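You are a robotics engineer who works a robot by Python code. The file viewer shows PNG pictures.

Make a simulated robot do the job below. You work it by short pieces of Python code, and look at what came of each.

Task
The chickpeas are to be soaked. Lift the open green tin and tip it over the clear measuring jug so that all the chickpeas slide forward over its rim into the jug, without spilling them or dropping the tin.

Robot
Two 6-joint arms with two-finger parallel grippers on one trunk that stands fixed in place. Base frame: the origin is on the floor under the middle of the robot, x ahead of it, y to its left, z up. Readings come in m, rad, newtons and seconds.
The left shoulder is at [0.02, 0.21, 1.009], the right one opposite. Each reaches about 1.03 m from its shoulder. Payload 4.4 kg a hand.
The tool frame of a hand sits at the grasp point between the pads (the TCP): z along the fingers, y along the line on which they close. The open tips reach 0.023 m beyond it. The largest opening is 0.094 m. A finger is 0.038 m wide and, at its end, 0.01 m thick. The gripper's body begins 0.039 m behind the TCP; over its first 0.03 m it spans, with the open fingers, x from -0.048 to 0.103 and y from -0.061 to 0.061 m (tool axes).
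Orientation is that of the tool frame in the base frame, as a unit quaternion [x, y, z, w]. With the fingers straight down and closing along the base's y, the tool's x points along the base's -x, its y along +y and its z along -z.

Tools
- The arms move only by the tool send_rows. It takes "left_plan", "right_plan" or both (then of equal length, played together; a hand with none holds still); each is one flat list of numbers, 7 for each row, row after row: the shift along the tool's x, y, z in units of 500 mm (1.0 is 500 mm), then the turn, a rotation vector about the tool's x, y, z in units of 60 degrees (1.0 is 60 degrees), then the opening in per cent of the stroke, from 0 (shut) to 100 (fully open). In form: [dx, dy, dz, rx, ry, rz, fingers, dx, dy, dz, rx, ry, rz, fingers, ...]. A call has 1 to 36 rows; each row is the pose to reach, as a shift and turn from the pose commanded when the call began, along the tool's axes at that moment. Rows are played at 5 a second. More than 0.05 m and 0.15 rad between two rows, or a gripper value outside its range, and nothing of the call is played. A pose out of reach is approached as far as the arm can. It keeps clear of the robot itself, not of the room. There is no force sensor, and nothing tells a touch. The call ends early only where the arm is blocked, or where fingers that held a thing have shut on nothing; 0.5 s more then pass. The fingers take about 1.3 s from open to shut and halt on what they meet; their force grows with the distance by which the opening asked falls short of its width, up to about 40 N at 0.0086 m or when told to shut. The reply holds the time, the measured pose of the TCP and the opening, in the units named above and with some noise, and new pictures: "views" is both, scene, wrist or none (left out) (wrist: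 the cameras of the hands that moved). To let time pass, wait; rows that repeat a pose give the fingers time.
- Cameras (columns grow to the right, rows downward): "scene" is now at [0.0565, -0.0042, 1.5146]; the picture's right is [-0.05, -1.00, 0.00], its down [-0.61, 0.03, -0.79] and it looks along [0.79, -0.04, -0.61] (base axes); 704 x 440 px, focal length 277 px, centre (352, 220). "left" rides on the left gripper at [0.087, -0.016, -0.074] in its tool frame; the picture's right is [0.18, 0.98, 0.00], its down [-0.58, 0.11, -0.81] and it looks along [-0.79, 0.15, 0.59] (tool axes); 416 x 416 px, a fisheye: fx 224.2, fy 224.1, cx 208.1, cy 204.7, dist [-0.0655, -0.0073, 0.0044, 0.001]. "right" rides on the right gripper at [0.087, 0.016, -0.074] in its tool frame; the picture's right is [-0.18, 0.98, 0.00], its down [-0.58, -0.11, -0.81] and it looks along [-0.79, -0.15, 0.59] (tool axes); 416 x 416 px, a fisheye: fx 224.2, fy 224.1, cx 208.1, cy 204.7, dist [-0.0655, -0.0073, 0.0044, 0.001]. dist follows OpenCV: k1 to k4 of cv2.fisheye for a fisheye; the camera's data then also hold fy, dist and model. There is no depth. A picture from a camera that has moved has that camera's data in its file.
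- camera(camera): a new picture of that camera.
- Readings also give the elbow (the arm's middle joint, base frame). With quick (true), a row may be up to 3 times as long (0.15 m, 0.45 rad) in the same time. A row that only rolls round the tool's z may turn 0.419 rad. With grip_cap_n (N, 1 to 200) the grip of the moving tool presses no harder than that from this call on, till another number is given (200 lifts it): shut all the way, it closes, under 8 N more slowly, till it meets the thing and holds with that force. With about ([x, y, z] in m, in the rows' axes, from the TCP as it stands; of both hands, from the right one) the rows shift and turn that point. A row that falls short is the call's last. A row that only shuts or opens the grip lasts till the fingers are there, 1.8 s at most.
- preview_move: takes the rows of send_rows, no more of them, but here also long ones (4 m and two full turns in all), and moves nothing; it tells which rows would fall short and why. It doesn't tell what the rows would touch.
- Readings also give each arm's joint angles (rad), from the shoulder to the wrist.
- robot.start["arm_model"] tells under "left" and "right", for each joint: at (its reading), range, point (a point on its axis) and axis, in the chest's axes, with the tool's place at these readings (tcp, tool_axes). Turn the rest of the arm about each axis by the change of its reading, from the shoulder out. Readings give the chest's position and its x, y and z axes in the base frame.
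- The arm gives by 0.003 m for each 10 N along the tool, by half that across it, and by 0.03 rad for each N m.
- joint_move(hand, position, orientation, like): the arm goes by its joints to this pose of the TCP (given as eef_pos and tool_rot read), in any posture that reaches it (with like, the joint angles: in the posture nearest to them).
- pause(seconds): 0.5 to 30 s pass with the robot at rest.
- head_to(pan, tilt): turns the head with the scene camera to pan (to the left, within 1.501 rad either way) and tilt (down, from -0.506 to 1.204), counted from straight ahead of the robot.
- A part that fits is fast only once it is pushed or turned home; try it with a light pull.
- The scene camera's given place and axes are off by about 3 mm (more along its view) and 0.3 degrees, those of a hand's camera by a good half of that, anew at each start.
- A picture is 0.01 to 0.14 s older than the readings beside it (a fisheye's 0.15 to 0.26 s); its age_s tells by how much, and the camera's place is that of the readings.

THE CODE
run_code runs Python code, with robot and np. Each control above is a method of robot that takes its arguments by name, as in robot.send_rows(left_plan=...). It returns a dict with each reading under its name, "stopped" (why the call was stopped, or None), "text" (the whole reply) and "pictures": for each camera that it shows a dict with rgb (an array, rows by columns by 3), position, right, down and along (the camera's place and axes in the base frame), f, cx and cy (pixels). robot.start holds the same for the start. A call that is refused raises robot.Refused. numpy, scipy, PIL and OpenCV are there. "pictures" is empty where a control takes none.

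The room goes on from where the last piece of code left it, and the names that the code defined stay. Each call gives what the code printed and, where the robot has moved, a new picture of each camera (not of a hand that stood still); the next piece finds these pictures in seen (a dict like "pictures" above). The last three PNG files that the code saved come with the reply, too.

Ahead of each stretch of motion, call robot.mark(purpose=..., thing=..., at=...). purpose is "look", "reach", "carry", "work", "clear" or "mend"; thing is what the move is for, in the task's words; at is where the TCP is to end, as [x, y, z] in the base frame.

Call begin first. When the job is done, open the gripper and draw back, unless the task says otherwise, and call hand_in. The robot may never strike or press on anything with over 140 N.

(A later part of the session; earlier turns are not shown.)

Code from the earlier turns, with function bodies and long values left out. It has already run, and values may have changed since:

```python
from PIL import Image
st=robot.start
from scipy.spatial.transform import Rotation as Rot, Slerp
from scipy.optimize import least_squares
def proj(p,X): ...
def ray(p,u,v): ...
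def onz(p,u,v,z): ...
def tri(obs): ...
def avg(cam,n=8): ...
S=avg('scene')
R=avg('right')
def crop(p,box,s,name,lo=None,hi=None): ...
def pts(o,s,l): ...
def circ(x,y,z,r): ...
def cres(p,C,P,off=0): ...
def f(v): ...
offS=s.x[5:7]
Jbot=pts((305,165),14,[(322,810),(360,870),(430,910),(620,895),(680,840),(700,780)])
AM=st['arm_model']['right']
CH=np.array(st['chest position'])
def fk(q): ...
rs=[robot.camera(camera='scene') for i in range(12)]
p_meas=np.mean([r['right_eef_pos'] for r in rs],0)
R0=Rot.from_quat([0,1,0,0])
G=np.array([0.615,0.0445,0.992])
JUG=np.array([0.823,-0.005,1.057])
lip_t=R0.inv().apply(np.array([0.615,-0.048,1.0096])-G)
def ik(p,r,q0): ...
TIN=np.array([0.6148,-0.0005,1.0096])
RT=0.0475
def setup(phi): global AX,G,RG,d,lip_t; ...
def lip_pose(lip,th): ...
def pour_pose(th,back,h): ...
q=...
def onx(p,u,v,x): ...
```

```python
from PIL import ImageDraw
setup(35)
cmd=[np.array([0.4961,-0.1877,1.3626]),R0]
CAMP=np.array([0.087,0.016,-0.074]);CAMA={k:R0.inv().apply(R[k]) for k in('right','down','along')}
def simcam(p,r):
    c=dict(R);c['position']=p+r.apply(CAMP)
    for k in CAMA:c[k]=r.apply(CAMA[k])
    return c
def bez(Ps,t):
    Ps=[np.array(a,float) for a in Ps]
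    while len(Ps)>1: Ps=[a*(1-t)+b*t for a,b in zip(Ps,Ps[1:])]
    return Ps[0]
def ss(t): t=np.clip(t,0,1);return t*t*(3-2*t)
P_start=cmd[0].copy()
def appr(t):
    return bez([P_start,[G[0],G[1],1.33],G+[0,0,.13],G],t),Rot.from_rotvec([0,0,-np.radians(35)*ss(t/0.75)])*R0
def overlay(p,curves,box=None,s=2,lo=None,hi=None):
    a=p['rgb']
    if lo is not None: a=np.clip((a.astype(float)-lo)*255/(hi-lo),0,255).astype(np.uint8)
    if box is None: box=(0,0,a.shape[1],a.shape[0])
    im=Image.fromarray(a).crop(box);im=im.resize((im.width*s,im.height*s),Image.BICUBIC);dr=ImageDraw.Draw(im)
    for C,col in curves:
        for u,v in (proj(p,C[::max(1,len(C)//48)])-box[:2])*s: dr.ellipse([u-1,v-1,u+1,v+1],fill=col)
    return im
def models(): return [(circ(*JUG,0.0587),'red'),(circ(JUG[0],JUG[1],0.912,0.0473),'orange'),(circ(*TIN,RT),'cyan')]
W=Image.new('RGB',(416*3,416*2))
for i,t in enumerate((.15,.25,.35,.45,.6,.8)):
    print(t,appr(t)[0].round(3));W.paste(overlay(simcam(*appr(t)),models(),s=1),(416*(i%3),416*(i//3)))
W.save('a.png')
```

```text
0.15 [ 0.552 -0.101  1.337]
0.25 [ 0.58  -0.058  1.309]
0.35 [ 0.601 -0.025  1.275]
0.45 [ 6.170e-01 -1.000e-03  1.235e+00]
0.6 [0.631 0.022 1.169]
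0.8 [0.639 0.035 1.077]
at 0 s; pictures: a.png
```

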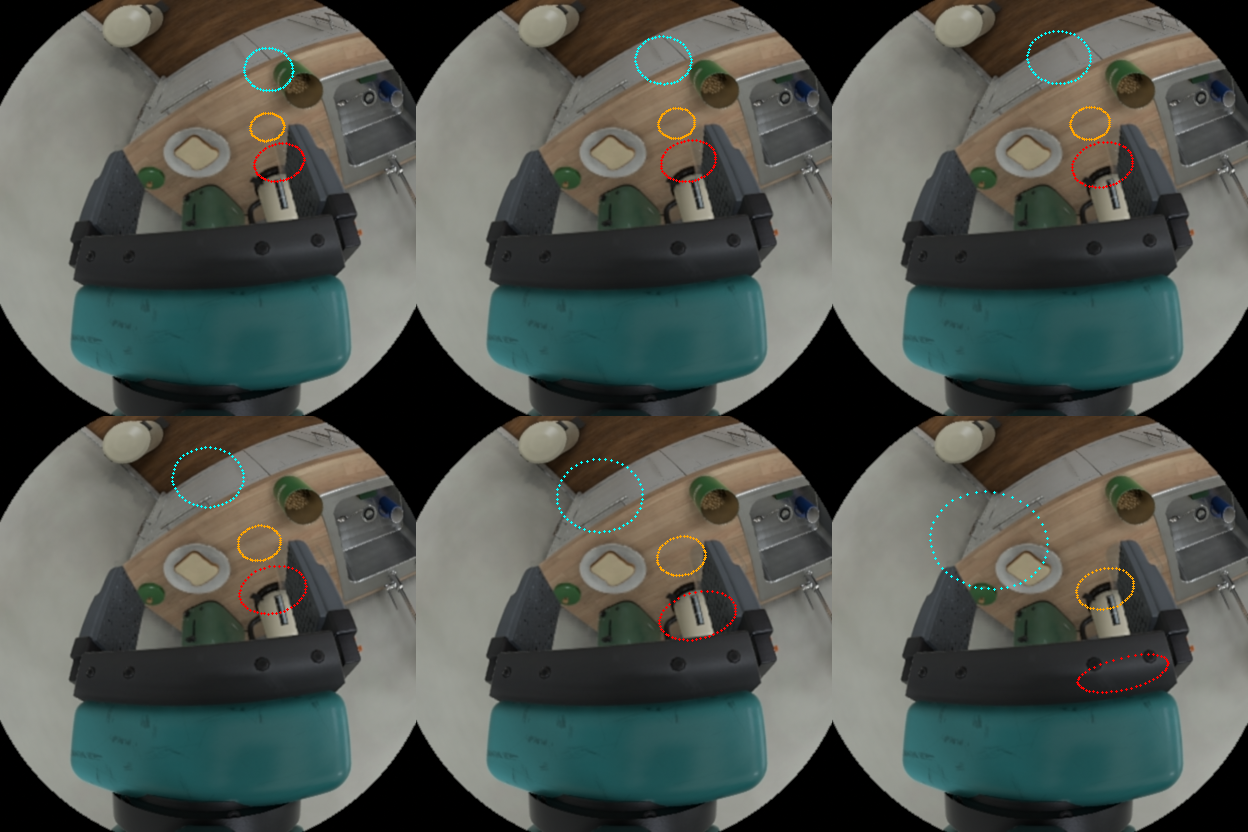

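```python
def rows(poses,grips):
    p0,r0=cmd;out=[];pp,rp=p0,r0
    if np.isscalar(grips): grips=[grips]*len(poses)
    for (p,r),g in zip(poses,grips):
        assert np.linalg.norm(p-pp)<0.05 and (r*rp.inv()).magnitude()<0.15,(np.linalg.norm(p-pp),(r*rp.inv()).magnitude())
        out+=list(r0.inv().apply(p-p0)/0.5)+list((r0.inv()*r).as_rotvec()/np.radians(60))+[g];pp,rp=p,r
    return [round(float(v),6) for v in out]
def go(poses,grips,**kw):
    global last
    last=robot.send_rows(right_plan=rows(poses,grips),**kw)
    cmd[0],cmd[1]=poses[-1]
    print(last['text']);print('stopped',last['stopped'],'err',(np.array(last['right_eef_pos'])-cmd[0]).round(4),(Rot.from_quat(last['right_tool_rot'])*cmd[1].inv()).as_rotvec().round(4))
    return last
def ease(n,a=0.25):
    t=(np.arange(n)+0.5)/n;v=np.minimum(1,np.minimum(t,1-t)/a);return np.cumsum(v)/v.sum()
robot.mark(purpose='reach',thing='open green tin',at=[round(float(v),3) for v in G])
go([appr(0.55*t) for t in ease(11)],100)
R1=avg('right');S1=avg('scene')
overlay(R1,models(),(120,10,340,240),5).save('a.png')
crop(R1,(200,100,330,235),8,'b.png',40,170)
```

```text
clock: 2.6
left_eef_pos: [0.4749, 0.2376, 1.3964]
left_tool_rot: [0.001, 1.0, -0.002, 0.0]
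left_grip_width: 0.0937
left_joint angles: [-0.492, 0.157, 0.0, 1.356, -0.314, 1.787, 0.45]
left_elbow: [0.1205, 0.3161, 1.4549]
right_eef_pos: [0.6265, 0.0146, 1.1908]
right_tool_rot: [0.25, 0.968, 0.0, 0.0]
right_grip_width: 0.0937
right_joint angles: [-0.602, 0.674, 0.0, 1.274, -0.29, 1.405, 1.185]
right_elbow: [0.286, -0.1545, 1.3927]
right joints allow a turn about the tool's z of: [1.745, -4.189]
chest position: [0.0005, 0.0003, 1.0095]
chest axes: [[1.0, 0.0, 0.0], [0.0, 1.0, 0.0], [0.0, 0.0, 1.0]]
head pan, tilt: [-0.049, 0.654]
stopped None err [-0.0009 -0.0013 -0.0008] [ 0.      0.     -0.0018]
at 3 s; pictures: scene, right, a.png, b.png
```

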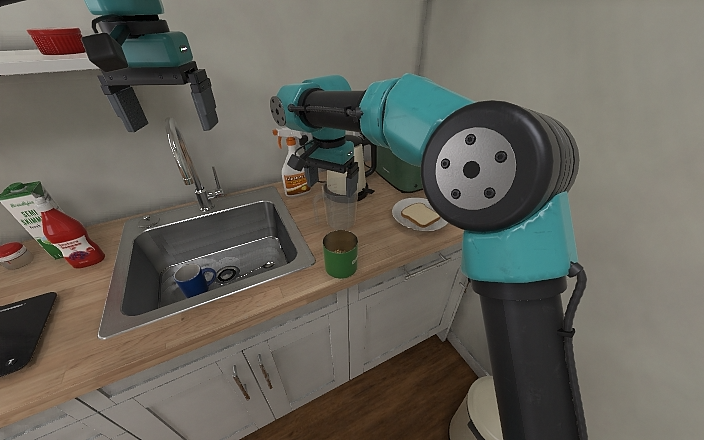

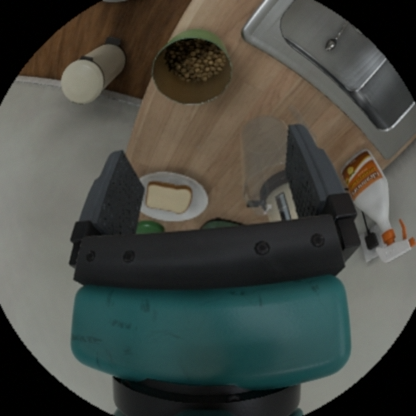

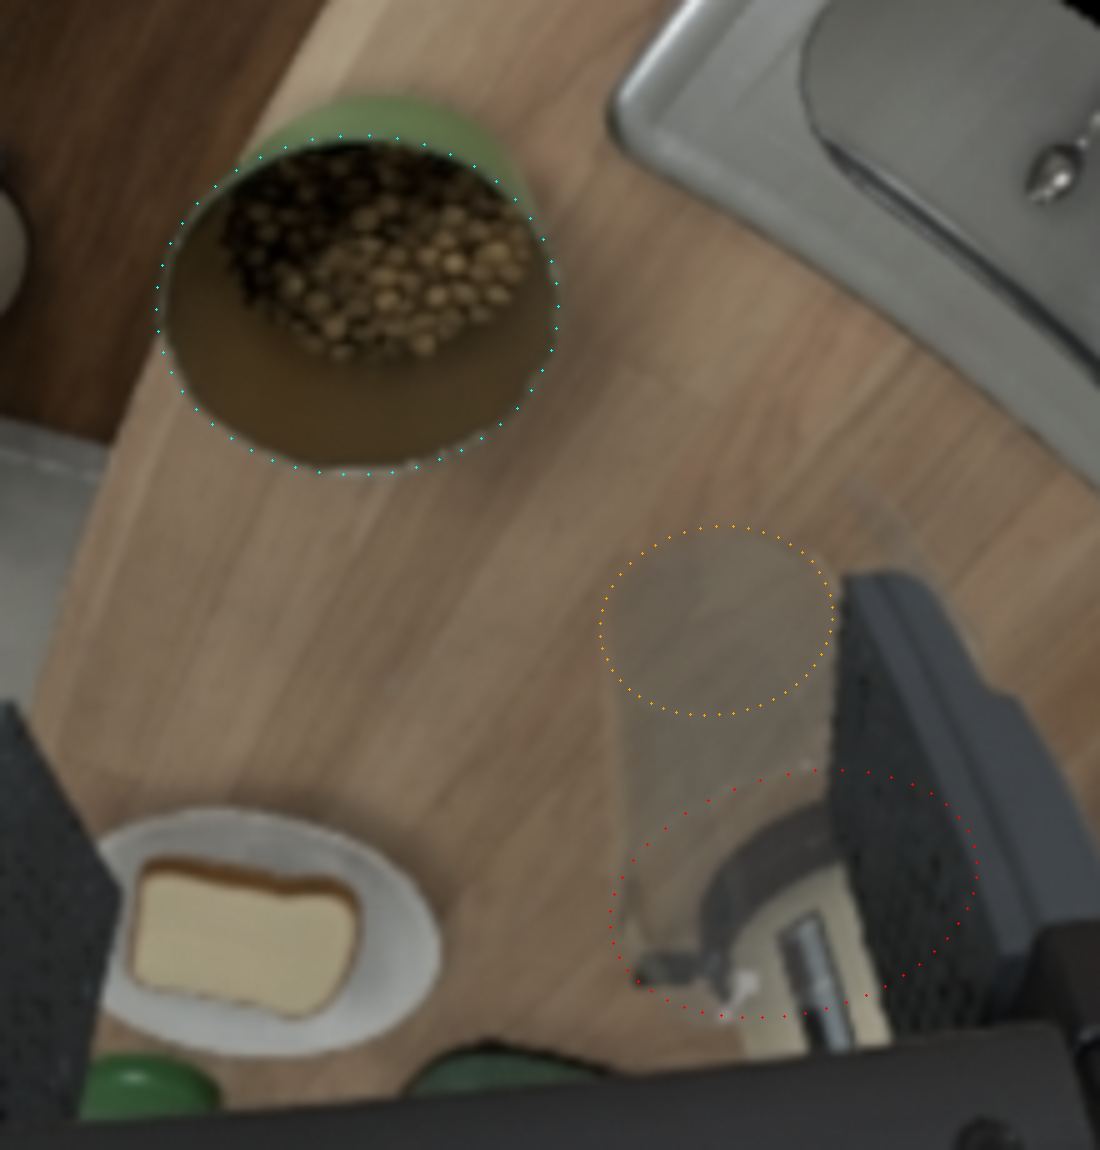

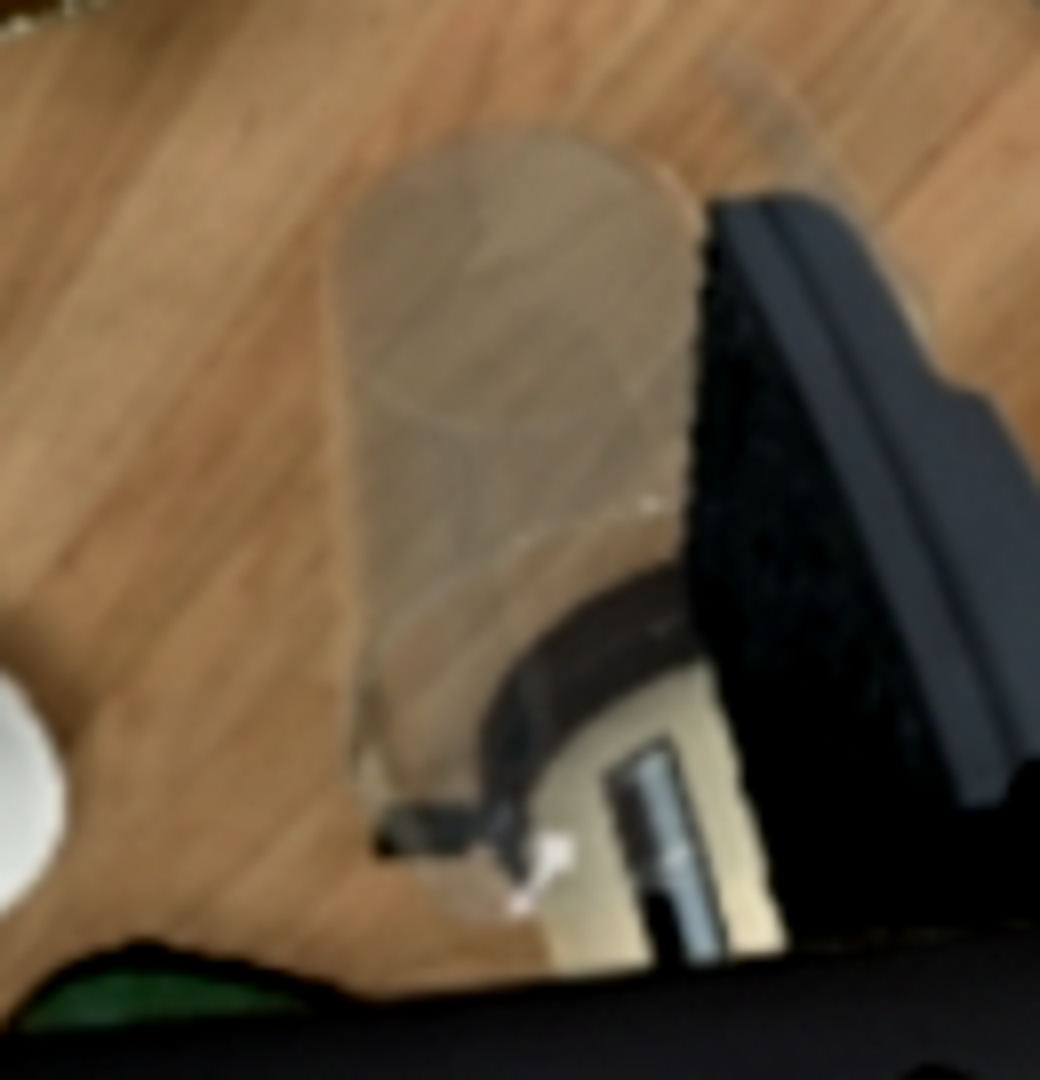

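```python
Jr1=pts((200,100),8,[(650,503),(600,515),(525,543),(460,580),(400,625),(365,690),(358,770)])
Jb1=pts((200,100),8,[(335,260),(370,185),(440,137),(520,122),(600,138),(665,180)])
JrS=pts((305,165),14,[(243,300),(330,208),(468,172),(570,176),(500,440),(430,438),(745,330)])
def g(v):
    x,y,zt,rt,rb=v
    return np.r_[cres(S,circ(x,y,zt,rt),JrS,offS),cres(S,circ(x,y,0.914,rb),Jbot,offS),cres(R1,circ(x,y,zt,rt),Jr1),cres(R1,circ(x,y,0.914,rb),Jb1)]
s2=least_squares(g,[0.82,0,1.05,0.055,0.045],x_scale=.001);print(s2.x.round(4),s2.fun.round(1))
JUG=s2.x[:3].copy();RJ=s2.x[3]
cmd[0]=cmd[0]+np.array([-0.0007,-0.0007,-0.0005])
ts=0.55+0.45*ease(11,0.3)
ps=[appr(t) for t in ts];gr=[100-62*ss((i+1)/7) for i in range(11)]
for (p,r),g_ in zip(ps,gr): print(p.round(3),round(g_))
go(ps+[ps[-1]],gr+[0])
R2=avg('right',4);L2=avg('left',4);S2=avg('scene',4)
overlay(R2,models(),None,2).save('a.png')
overlay(S2,models(),(280,170,400,290),7).save('b.png')
```

```text
[ 0.8231 -0.0032  1.0552  0.0577  0.0475] [-0.4  0.3  0.6  0.7 -0.1 -0.1  0.5 -0.5 -0.2  0.4  0.7  0.3  0.6  0.6
  0.3 -0.1 -0.2  0.4 -0.5 -0.8 -0.6  0.3  0.4  0.1 -0.4 -0.3]
[0.628 0.017 1.188] 97
[0.63  0.02  1.176] 88
[0.633 0.025 1.155] 76
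[0.636 0.03  1.129] 62
[0.638 0.033 1.102] 50
[0.64  0.035 1.075] 41
[0.64  0.036 1.049] 38
[0.641 0.036 1.024] 38
[0.641 0.036 1.006] 38
[0.641 0.036 0.995] 38
[0.641 0.036 0.992] 38
clock: 5.8
left_eef_pos: [0.4749, 0.2375, 1.3964]
left_tool_rot: [0.001, 1.0, -0.002, 0.0]
left_grip_width: 0.0937
left_joint angles: [-0.492, 0.157, 0.0, 1.356, -0.314, 1.787, 0.45]
left_elbow: [0.1205, 0.3161, 1.4549]
right_eef_pos: [0.6405, 0.0372, 0.9916]
right_tool_rot: [0.3, 0.954, -0.001, 0.003]
right_grip_width: 0.0076
right_joint angles: [-0.531, 0.836, 0.0, 1.532, -0.368, 0.986, 1.379]
right_elbow: [0.3414, -0.128, 1.3407]
right joints allow a turn about the tool's z of: [1.571, -4.363]
chest position: [0.0005, 0.0003, 1.0095]
chest axes: [[1.0, 0.0, 0.0], [0.0, 1.0, 0.0], [0.0, 0.0, 1.0]]
head pan, tilt: [-0.049, 0.654]
stopped None err [-0.0001  0.0008  0.    ] [-0.0037 -0.0051  0.0015]
at 6 s; pictures: scene, right, a.png, b.png
```

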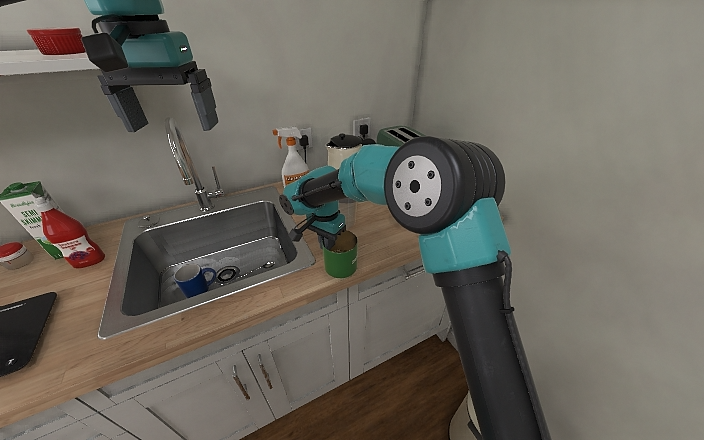

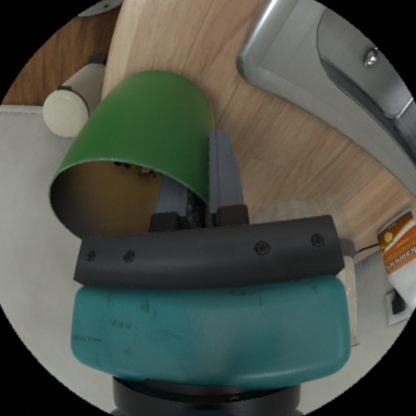

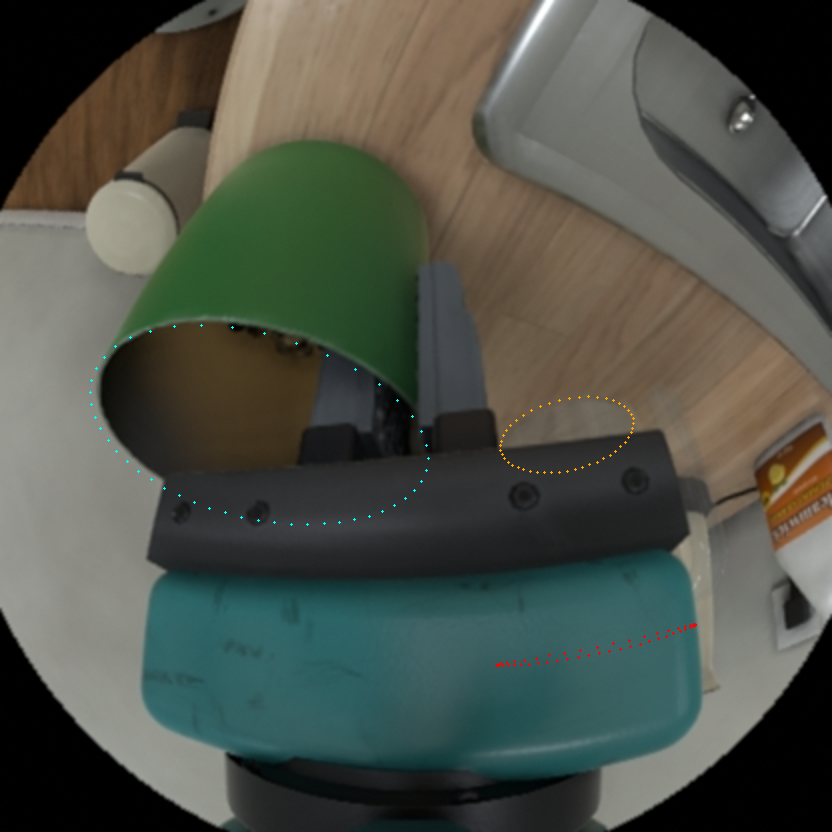

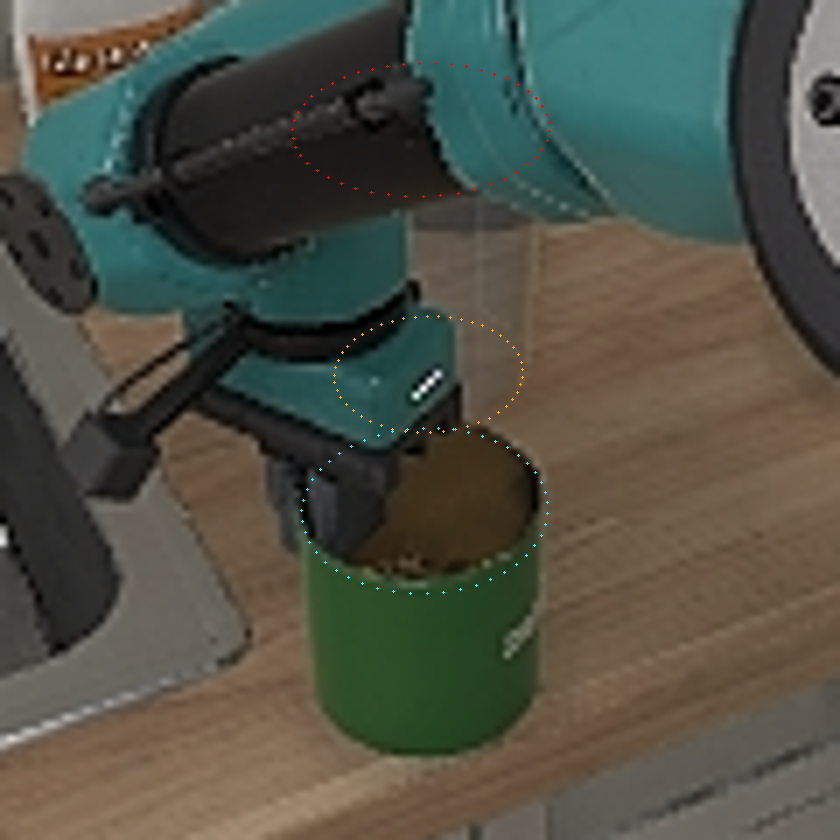

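```python
# tin and hand as points in the tool frame
tc=RG.inv().apply(TIN-G)+[0,0.001,0];print(tc)
lip_t=tc+[0,-RT,0]
a=np.linspace(0,2*np.pi,72,endpoint=False)
tinP=np.vstack([np.c_[tc[0]+RT*np.cos(a),tc[1]+RT*np.sin(a),tc[2]+z+0*a] for z in np.linspace(0,0.098,21)]+[np.c_[tc[0]+r*np.cos(a),tc[1]+r*np.sin(a),tc[2]+.098+0*a] for r in(.012,.024,.036)])
def box(lo,hi): return np.array(np.meshgrid(*[np.linspace(l,h,9) for l,h in zip(lo,hi)])).reshape(3,-1).T
handP=np.vstack([box([-.04,-.055,-.095],[.04,.055,-.039]),box([.04,-.005,-.11],[.11,.04,-.055]),box([-.065,-.065,-.24],[.065,.065,-.12])])
def cyl(P,c,r,zt):
    dr=np.hypot(P[:,0]-c[0],P[:,1]-c[1])-r;dz=P[:,2]-zt
    return (np.hypot(np.maximum(dr,0),np.maximum(dz,0))+np.minimum(np.maximum(dr,dz),0)).min()
def clear(p,r):
    o=[]
    for Q in(tinP,handP):
        P=p+r.apply(Q)
        o+=[min(cyl(P,JUG,.06,1.057),cyl(P,(.85,-.045),.025,1.057),cyl(P,(.775,.063),.022,1.045)),min(cyl(P,(1.03,-.025),.08,1.16),cyl(P,(1.03,.175),.06,1.19))]
    return np.round(o,3)
def check(ps):
    q=np.array(last['right_joint angles']);pp=cmd[0]
    for p,r in ps:
        q,e=ik(p,r,q);lp=p+r.apply(lip_t)
        print(p.round(3),'step %.3f'%np.linalg.norm(p-pp),'tilt %.0f'%np.degrees(np.arccos(np.clip(-r.apply([0,0,1])[2],-1,1))),'lip',(lp-JUG).round(3),q[3:].round(2),'%.4f'%e,clear(p,r));pp=p
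PRE=pour_pose(62,0.020,0.040)
def carry(t):
    p=bez([G,G+[0,0,.20],[0.73,0.055,1.215],PRE[0]],t)
    u=np.clip((t-0.35)/0.65,0,1)
    return p,Rot.from_rotvec(AX*np.radians(62)*u**1.7)*RG
check([carry(t) for t in np.linspace(0.05,1,20)])
from scipy.interpolate import PchipInterpolator as PC
hb=PC([62,75,90,105,120,130],[[.020,.040],[.020,.024],[.021,.015],[.022,.018],[.018,.032],[.012,.055]])
def pour(th): return pour_pose(th,*hb(th))
check([pour(th) for th in range(65,131,5)])
```

```text
[-1.16740777e-17 -4.40000000e-02 -1.80000000e-02]
[0.641 0.036 1.02 ] step 0.029 tilt 0 lip [-0.234 -0.035 -0.017] [ 1.5  -0.35  1.05  1.36] 0.0000 [0.1   0.287 0.05  0.228]
[0.643 0.037 1.046] step 0.026 tilt 0 lip [-0.232 -0.035  0.009] [ 1.46 -0.33  1.1   1.35] 0.0000 [0.098 0.285 0.061 0.226]
[0.647 0.038 1.07 ] step 0.024 tilt 0 lip [-0.229 -0.034  0.033] [ 1.41 -0.32  1.16  1.33] 0.0000 [0.094 0.282 0.077 0.225]
[0.651 0.038 1.091] step 0.022 tilt 0 lip [-0.225 -0.033  0.054] [ 1.36 -0.31  1.22  1.32] 0.0000 [0.09  0.278 0.093 0.225]
[0.657 0.039 1.11 ] step 0.020 tilt 0 lip [-0.219 -0.032  0.073] [ 1.3  -0.31  1.27  1.3 ] 0.0000 [0.084 0.272 0.109 0.225]
[0.664 0.041 1.127] step 0.018 tilt 0 lip [-0.212 -0.031  0.09 ] [ 1.23 -0.3   1.32  1.29] 0.0000 [0.077 0.265 0.122 0.225]
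[0.672 0.042 1.141] step 0.017 tilt 0 lip [-0.204 -0.03   0.104] [ 1.16 -0.3   1.37  1.28] 0.0000 [0.069 0.257 0.133 0.224]
[0.681 0.043 1.154] step 0.015 tilt 1 lip [-0.195 -0.029  0.115] [ 1.1  -0.29  1.41  1.26] 0.0000 [0.062 0.248 0.143 0.221]
[0.691 0.045 1.164] step 0.015 tilt 3 lip [-0.185 -0.027  0.123] [ 1.04 -0.28  1.42  1.24] 0.0000 [0.055 0.236 0.152 0.215]
[0.703 0.046 1.172] step 0.014 tilt 5 lip [-0.174 -0.026  0.127] [ 0.98 -0.26  1.42  1.22] 0.0000 [0.049 0.223 0.158 0.208]
[0.715 0.048 1.179] step 0.014 tilt 8 lip [-0.161 -0.025  0.128] [ 0.94 -0.24  1.39  1.2 ] 0.0000 [0.044 0.209 0.16  0.201]
[0.728 0.05  1.184] step 0.014 tilt 12 lip [-0.148 -0.023  0.127] [ 0.9  -0.22  1.36  1.18] 0.0000 [0.041 0.194 0.158 0.193]
[0.743 0.051 1.187] step 0.015 tilt 17 lip [-0.134 -0.021  0.123] [ 0.86 -0.18  1.31  1.15] 0.0000 [0.035 0.177 0.154 0.185]
[0.758 0.053 1.188] step 0.015 tilt 22 lip [-0.118 -0.019  0.116] [ 0.84 -0.14  1.24  1.12] 0.0000 [0.028 0.16  0.148 0.176]
[0.774 0.055 1.188] step 0.016 tilt 27 lip [-0.1   -0.015  0.107] [ 0.82 -0.09  1.16  1.08] 0.0000 [0.02  0.142 0.141 0.166]
[0.792 0.056 1.187] step 0.017 tilt 33 lip [-0.081 -0.011  0.096] [ 0.81 -0.03  1.07  1.03] 0.0000 [0.013 0.123 0.132 0.153]
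[0.809 0.058 1.184] step 0.018 tilt 40 lip [-0.061 -0.006  0.084] [0.79 0.06 0.98 0.97] 0.0000 [0.007 0.105 0.122 0.137]
[0.828 0.059 1.18 ] step 0.019 tilt 47 lip [-0.038  0.     0.07 ] [0.77 0.16 0.89 0.88] 0.0000 [0.001 0.087 0.109 0.118]
[0.848 0.06  1.174] step 0.020 tilt 54 lip [-0.014  0.008  0.055] [0.74 0.3  0.81 0.77] 0.0000 [0.008 0.071 0.095 0.098]
[0.868 0.061 1.168] step 0.021 tilt 62 lip [0.011 0.016 0.04 ] [0.69 0.47 0.74 0.62] 0.0000 [0.015 0.055 0.08  0.077]
[0.866 0.058 1.166] step 0.286 tilt 65 lip [0.011 0.016 0.036] [0.74 0.57 0.7  0.53] 0.0000 [0.014 0.055 0.076 0.078]
[0.862 0.053 1.164] step 0.007 tilt 70 lip [0.011 0.016 0.029] [0.8  0.74 0.64 0.37] 0.0000 [0.012 0.055 0.069 0.08 ]
[0.858 0.047 1.163] step 0.007 tilt 75 lip [0.011 0.016 0.024] [0.85 0.94 0.62 0.18] 0.0000 [0.011 0.055 0.063 0.083]
[0.854 0.041 1.162] step 0.007 tilt 80 lip [0.012 0.017 0.02 ] [ 0.9   1.14  0.62 -0.01] 0.0000 [0.011 0.055 0.058 0.086]
[0.85  0.035 1.161] step 0.007 tilt 85 lip [0.012 0.017 0.016] [ 0.94  1.33  0.65 -0.2 ] 0.0000 [0.011 0.055 0.053 0.09 ]
[0.845 0.029 1.162] step 0.008 tilt 90 lip [0.012 0.017 0.015] [ 0.98  1.5   0.7  -0.37] 0.0000 [0.013 0.055 0.045 0.094]
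[0.841 0.022 1.163] step 0.008 tilt 95 lip [0.012 0.018 0.015] [ 1.02  1.65  0.76 -0.51] 0.0000 [0.014 0.055 0.038 0.096]
[0.837 0.016 1.165] step 0.008 tilt 100 lip [0.013 0.018 0.016] [ 1.05  1.78  0.84 -0.62] 0.0000 [0.015 0.055 0.033 0.097]
[0.832 0.01  1.166] step 0.008 tilt 105 lip [0.013 0.018 0.018] [ 1.08  1.88  0.92 -0.72] 0.0000 [0.016 0.055 0.028 0.099]
[0.827 0.003 1.168] step 0.009 tilt 110 lip [0.012 0.018 0.021] [ 1.11  1.97  1.   -0.79] 0.0000 [0.019 0.055 0.025 0.101]
[ 0.822 -0.005  1.171] step 0.010 tilt 115 lip [0.011 0.016 0.026] [ 1.13  2.04  1.09 -0.85] 0.0000 [0.024 0.055 0.024 0.103]
[ 0.816 -0.013  1.175] step 0.010 tilt 120 lip [0.01  0.015 0.032] [ 1.15  2.11  1.18 -0.9 ] 0.0000 [0.03  0.057 0.024 0.105]
[ 0.81  -0.021  1.182] step 0.012 tilt 125 lip [0.009 0.013 0.042] [ 1.17  2.16  1.27 -0.93] 0.0000 [0.04  0.062 0.024 0.108]
[ 0.804 -0.03   1.192] step 0.014 tilt 130 lip [0.007 0.01  0.055] [ 1.18  2.21  1.35 -0.95] 0.0000 [0.053 0.07  0.024 0.111]
at 6 s; pictures: none, as the robot has not moved
```

```python
PRE=pour_pose(64,0.018,0.045)
def carry(t):
    p=bez([G,G+[0,0,.22],[0.735,0.052,1.27],PRE[0]],t)
    u=np.clip((t-0.3)/0.7,0,1)
    return p,Rot.from_rotvec(AX*np.radians(64)*u**1.5)*RG
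check([carry(t) for t in np.linspace(0.04,1,25)])
print(robot.preview_move(right_plan=rows([carry(t) for t in np.linspace(0.04,1,25)],0))['text'])
```

```text
[0.641 0.036 1.017] step 0.026 tilt 0 lip [-0.234 -0.035 -0.02 ] [ 1.51 -0.35  1.04  1.36] 0.0000 [0.1   0.287 0.049 0.228]
[0.642 0.037 1.041] step 0.024 tilt 0 lip [-0.233 -0.035  0.004] [ 1.47 -0.34  1.09  1.35] 0.0000 [0.098 0.286 0.058 0.227]
[0.645 0.037 1.064] step 0.023 tilt 0 lip [-0.231 -0.035  0.027] [ 1.43 -0.33  1.14  1.34] 0.0000 [0.096 0.284 0.073 0.226]
[0.648 0.037 1.085] step 0.021 tilt 0 lip [-0.228 -0.034  0.048] [ 1.38 -0.32  1.19  1.32] 0.0000 [0.093 0.281 0.089 0.227]
[0.651 0.038 1.104] step 0.020 tilt 0 lip [-0.224 -0.034  0.067] [ 1.33 -0.31  1.25  1.31] 0.0000 [0.089 0.277 0.105 0.228]
[0.656 0.039 1.122] step 0.019 tilt 0 lip [-0.219 -0.033  0.085] [ 1.28 -0.3   1.3   1.3 ] 0.0000 [0.085 0.273 0.121 0.23 ]
[0.662 0.039 1.139] step 0.017 tilt 0 lip [-0.214 -0.032  0.101] [ 1.22 -0.3   1.34  1.29] 0.0000 [0.079 0.267 0.133 0.231]
[0.668 0.04  1.153] step 0.016 tilt 0 lip [-0.208 -0.031  0.116] [ 1.16 -0.29  1.39  1.27] 0.0000 [0.075 0.261 0.145 0.233]
[0.675 0.041 1.167] step 0.015 tilt 2 lip [-0.201 -0.031  0.127] [ 1.11 -0.28  1.41  1.26] 0.0000 [0.071 0.253 0.157 0.229]
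[0.682 0.042 1.179] step 0.014 tilt 3 lip [-0.194 -0.03   0.136] [ 1.06 -0.27  1.42  1.24] 0.0000 [0.069 0.244 0.168 0.226]
[0.69  0.043 1.189] step 0.013 tilt 6 lip [-0.186 -0.03   0.142] [ 1.02 -0.26  1.41  1.23] 0.0000 [0.068 0.235 0.176 0.223]
[0.699 0.044 1.198] step 0.013 tilt 8 lip [-0.177 -0.029  0.147] [ 0.98 -0.24  1.4   1.21] 0.0000 [0.068 0.224 0.182 0.22 ]
[0.709 0.045 1.205] step 0.012 tilt 11 lip [-0.168 -0.028  0.149] [ 0.94 -0.22  1.38  1.2 ] 0.0000 [0.068 0.213 0.185 0.217]
[0.719 0.047 1.211] step 0.012 tilt 14 lip [-0.157 -0.026  0.15 ] [ 0.91 -0.2   1.35  1.18] 0.0000 [0.067 0.201 0.184 0.213]
[0.73  0.048 1.215] step 0.012 tilt 18 lip [-0.146 -0.025  0.148] [ 0.88 -0.17  1.32  1.16] 0.0000 [0.065 0.188 0.182 0.208]
[0.741 0.049 1.217] step 0.012 tilt 22 lip [-0.134 -0.023  0.145] [ 0.86 -0.14  1.27  1.13] 0.0000 [0.06  0.175 0.179 0.203]
[0.753 0.05  1.219] step 0.012 tilt 26 lip [-0.122 -0.021  0.14 ] [ 0.84 -0.11  1.22  1.11] 0.0000 [0.055 0.162 0.174 0.197]
[0.766 0.051 1.218] step 0.012 tilt 30 lip [-0.108 -0.018  0.133] [ 0.83 -0.07  1.16  1.08] 0.0000 [0.048 0.148 0.168 0.188]
[0.779 0.052 1.217] step 0.013 tilt 34 lip [-0.094 -0.015  0.125] [ 0.82 -0.02  1.09  1.04] 0.0000 [0.042 0.134 0.161 0.178]
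[0.792 0.053 1.213] step 0.014 tilt 39 lip [-0.078 -0.011  0.115] [0.81 0.03 1.02 1.  ] 0.0000 [0.037 0.119 0.152 0.165]
[0.806 0.054 1.209] step 0.015 tilt 43 lip [-0.062 -0.007  0.104] [0.81 0.1  0.95 0.95] 0.0000 [0.031 0.105 0.142 0.15 ]
[0.82  0.055 1.202] step 0.016 tilt 48 lip [-0.045 -0.002  0.091] [0.79 0.18 0.88 0.88] 0.0000 [0.024 0.092 0.13  0.134]
[0.835 0.056 1.194] step 0.017 tilt 53 lip [-0.028  0.003  0.077] [0.78 0.28 0.82 0.8 ] 0.0000 [0.018 0.079 0.117 0.116]
[0.85  0.057 1.185] step 0.018 tilt 59 lip [-0.009  0.008  0.061] [0.75 0.39 0.76 0.7 ] 0.0000 [0.021 0.067 0.102 0.098]
[0.866 0.058 1.175] step 0.019 tilt 64 lip [0.01  0.015 0.045] [0.72 0.52 0.72 0.58] 0.0000 [0.021 0.055 0.085 0.08 ]
every row is in reach
at 6 s; pictures: scene
```

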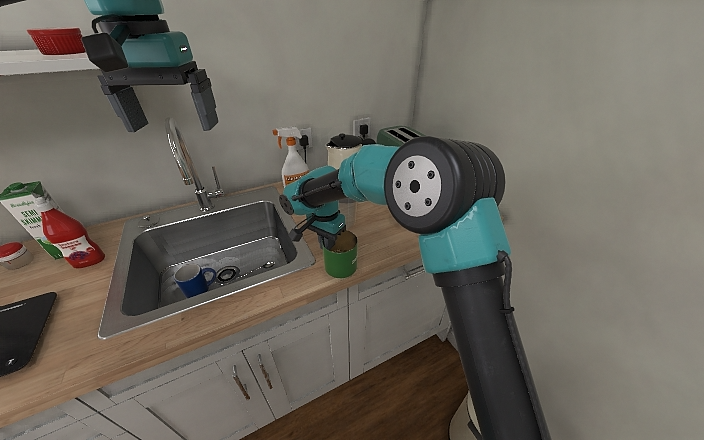

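```python
robot.mark(purpose='carry',thing='open green tin',at=[round(float(v),3) for v in PRE[0]])
go([carry(0.28*t) for t in ease(9,0.35)],0)
def held():
    p=np.array(last['right_eef_pos']);r=Rot.from_quat(last['right_tool_rot'])
    return [(p+r.apply(tinP[:72]),'cyan'),(p+r.apply(tinP[72*20:72*21]),'cyan'),(circ(*JUG,RJ),'red'),(circ(JUG[0],JUG[1],0.914,0.0473),'orange')]
R3=avg('right',4)
overlay(R3,held(),None,2).save('a.png')
```

```text
clock: 8.0
left_eef_pos: [0.4749, 0.2375, 1.3964]
left_tool_rot: [0.001, 1.0, -0.001, 0.0]
left_grip_width: 0.0937
left_joint angles: [-0.492, 0.157, 0.0, 1.356, -0.314, 1.787, 0.45]
left_elbow: [0.1205, 0.3161, 1.4549]
right_eef_pos: [0.6635, 0.039, 1.1385]
right_tool_rot: [0.301, 0.954, 0.001, -0.002]
right_grip_width: 0.0076
right_joint angles: [-0.579, 0.791, 0.0, 1.206, -0.295, 1.351, 1.285]
right_elbow: [0.3235, -0.1256, 1.3614]
right joints allow a turn about the tool's z of: [1.571, -4.189]
chest position: [0.0005, 0.0003, 1.0095]
chest axes: [[1.0, 0.0, 0.0], [0.0, 1.0, 0.0], [0.0, 0.0, 1.0]]
head pan, tilt: [-0.049, 0.654]
stopped None err [ 0.002  -0.0005 -0.0001] [ 0.0031  0.0032 -0.0004]
at 8 s; pictures: scene, right, a.png
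```

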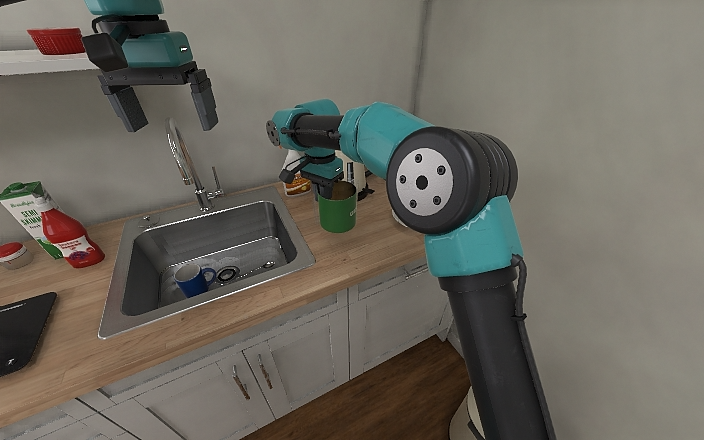

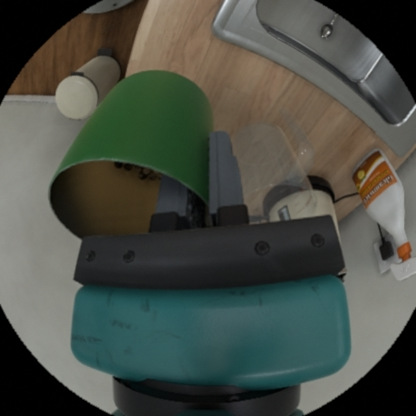

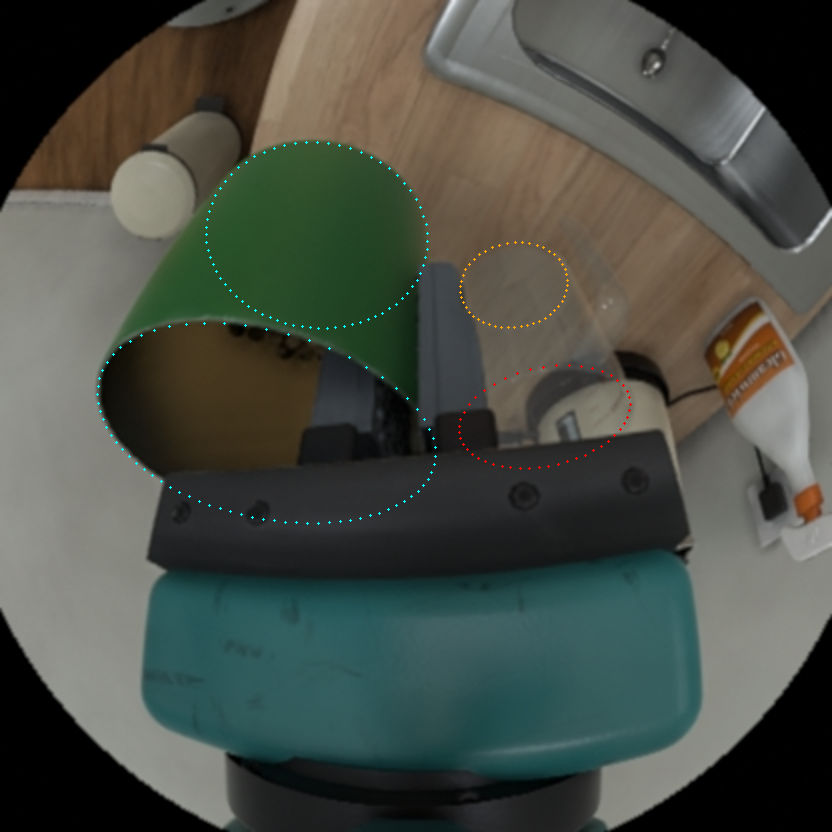

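```python
go([carry(0.28+0.72*t) for t in ease(22,0.25)],0)
R4=avg('right',6);S4=avg('scene',6);L4=avg('left',4)
overlay(R4,held(),(0,60,240,330),4,0,190).save('a.png')
overlay(S4,held(),(280,110,400,250),7).save('b.png')
```

```text
clock: 12.9
left_eef_pos: [0.475, 0.2375, 1.3964]
left_tool_rot: [0.001, 1.0, -0.002, 0.0]
left_grip_width: 0.0937
left_joint angles: [-0.492, 0.157, 0.0, 1.356, -0.314, 1.787, 0.45]
left_elbow: [0.1205, 0.3161, 1.4549]
right_eef_pos: [0.8661, 0.0588, 1.1743]
right_tool_rot: [0.255, 0.809, 0.506, 0.159]
right_grip_width: 0.0075
right_joint angles: [-0.353, 0.993, 0.0, 0.702, 0.522, 0.728, 0.583]
right_elbow: [0.4099, -0.1502, 1.2676]
right joints allow a turn about the tool's z of: [2.443, -3.491]
chest position: [0.0006, 0.0003, 1.0095]
chest axes: [[1.0, 0.0, -0.0001], [0.0, 1.0, 0.0], [0.0001, 0.0, 1.0]]
head pan, tilt: [-0.049, 0.654]
stopped None err [ 0.0004  0.0012 -0.0002] [0.001  0.0003 0.0007]
at 14 s; pictures: scene, right, a.png, b.png
```

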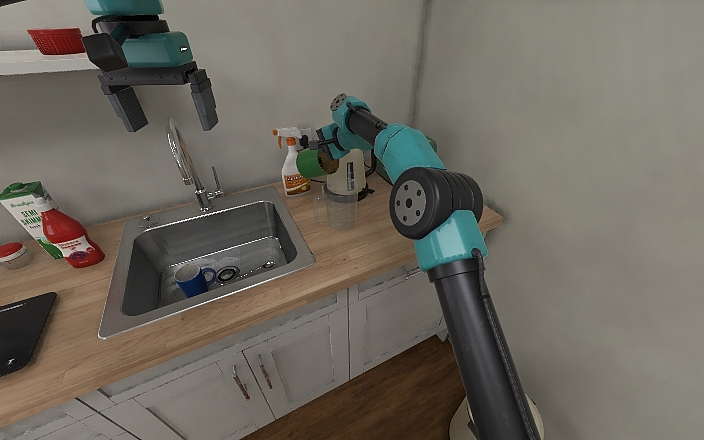

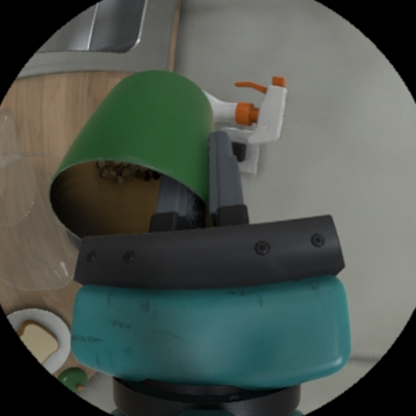

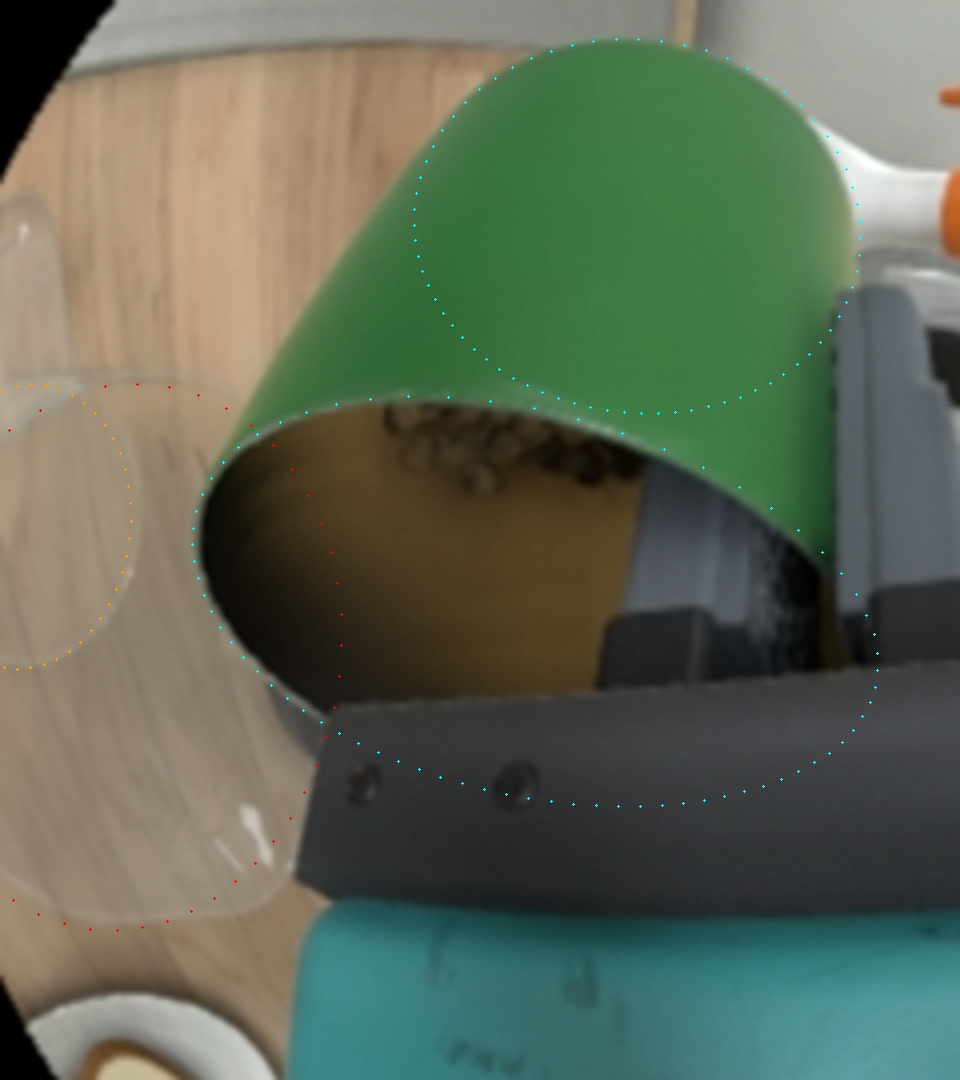

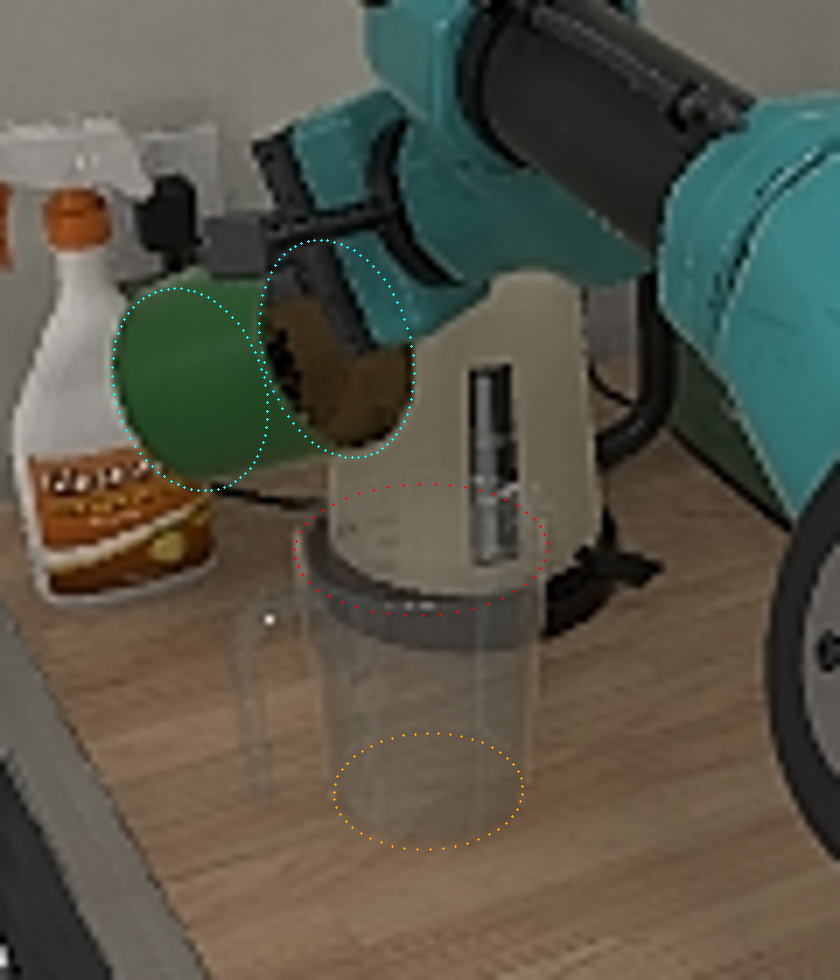

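```python
hb=PC([64,75,88,105,120,130],[[.018,.045],[.018,.025],[.019,.013],[.020,.013],[.018,.026],[.012,.05]])
robot.mark(purpose='work',thing='chickpeas from the green tin into the clear measuring jug',at=[round(float(v),3) for v in pour(118)[0]])
ths=PC([0,2,8,14,36],[64,67,78,85,105])(np.arange(1,37))
check([pour(t) for t in ths[::5]])
go([pour(t) for t in ths],0)
R5=avg('right',1);S5=avg('scene',1)
crop(R5,(0,60,240,330),4,'a.png',0,190)
crop(S5,(280,110,400,250),7,'b.png')
```

```text
[0.865 0.056 1.173] step 0.003 tilt 65 lip [0.01  0.015 0.042] [0.74 0.57 0.7  0.53] 0.0000 [0.019 0.055 0.082 0.08 ]
[0.857 0.046 1.164] step 0.015 tilt 75 lip [0.01  0.015 0.026] [0.86 0.92 0.62 0.19] 0.0000 [0.012 0.055 0.064 0.084]
[0.851 0.037 1.16 ] step 0.011 tilt 82 lip [0.011 0.015 0.017] [ 0.92  1.21  0.63 -0.09] 0.0000 [0.009 0.055 0.054 0.088]
[0.847 0.031 1.159] step 0.008 tilt 87 lip [0.011 0.016 0.013] [ 0.97  1.41  0.67 -0.28] 0.0000 [0.009 0.055 0.048 0.093]
[0.843 0.025 1.16 ] step 0.008 tilt 92 lip [0.011 0.016 0.013] [ 1.    1.58  0.73 -0.44] 0.0000 [0.011 0.055 0.041 0.096]
[0.838 0.019 1.161] step 0.007 tilt 97 lip [0.011 0.016 0.013] [ 1.04  1.71  0.79 -0.56] 0.0000 [0.011 0.055 0.035 0.097]
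[0.834 0.013 1.161] step 0.007 tilt 101 lip [0.011 0.016 0.013] [ 1.07  1.81  0.86 -0.66] 0.0000 [0.011 0.055 0.031 0.099]
[0.831 0.008 1.161] step 0.006 tilt 105 lip [0.011 0.016 0.013] [ 1.09  1.89  0.93 -0.73] 0.0000 [0.011 0.055 0.027 0.1  ]
clock: 21.1
left_eef_pos: [0.475, 0.2375, 1.3964]
left_tool_rot: [0.001, 1.0, -0.002, 0.0]
left_grip_width: 0.0937
left_joint angles: [-0.492, 0.157, 0.0, 1.356, -0.314, 1.787, 0.449]
left_elbow: [0.1205, 0.3161, 1.4549]
right_eef_pos: [0.8317, 0.0085, 1.1621]
right_tool_rot: [0.184, 0.582, 0.755, 0.239]
right_grip_width: 0.0075
right_joint angles: [-0.124, 0.915, 0.0, 1.086, 1.885, 0.916, -0.726]
right_elbow: [0.4137, -0.2481, 1.2643]
right joints allow a turn about the tool's z of: [3.665, -2.269]
chest position: [0.0006, 0.0003, 1.0095]
chest axes: [[1.0, 0.0, -0.0001], [0.0, 1.0, 0.0], [0.0001, 0.0, 1.0]]
head pan, tilt: [-0.049, 0.654]
stopped None err [0.0008 0.0005 0.0009] [-0.0037  0.0022 -0.002 ]
at 21 s; pictures: scene, right, a.png, b.png
```

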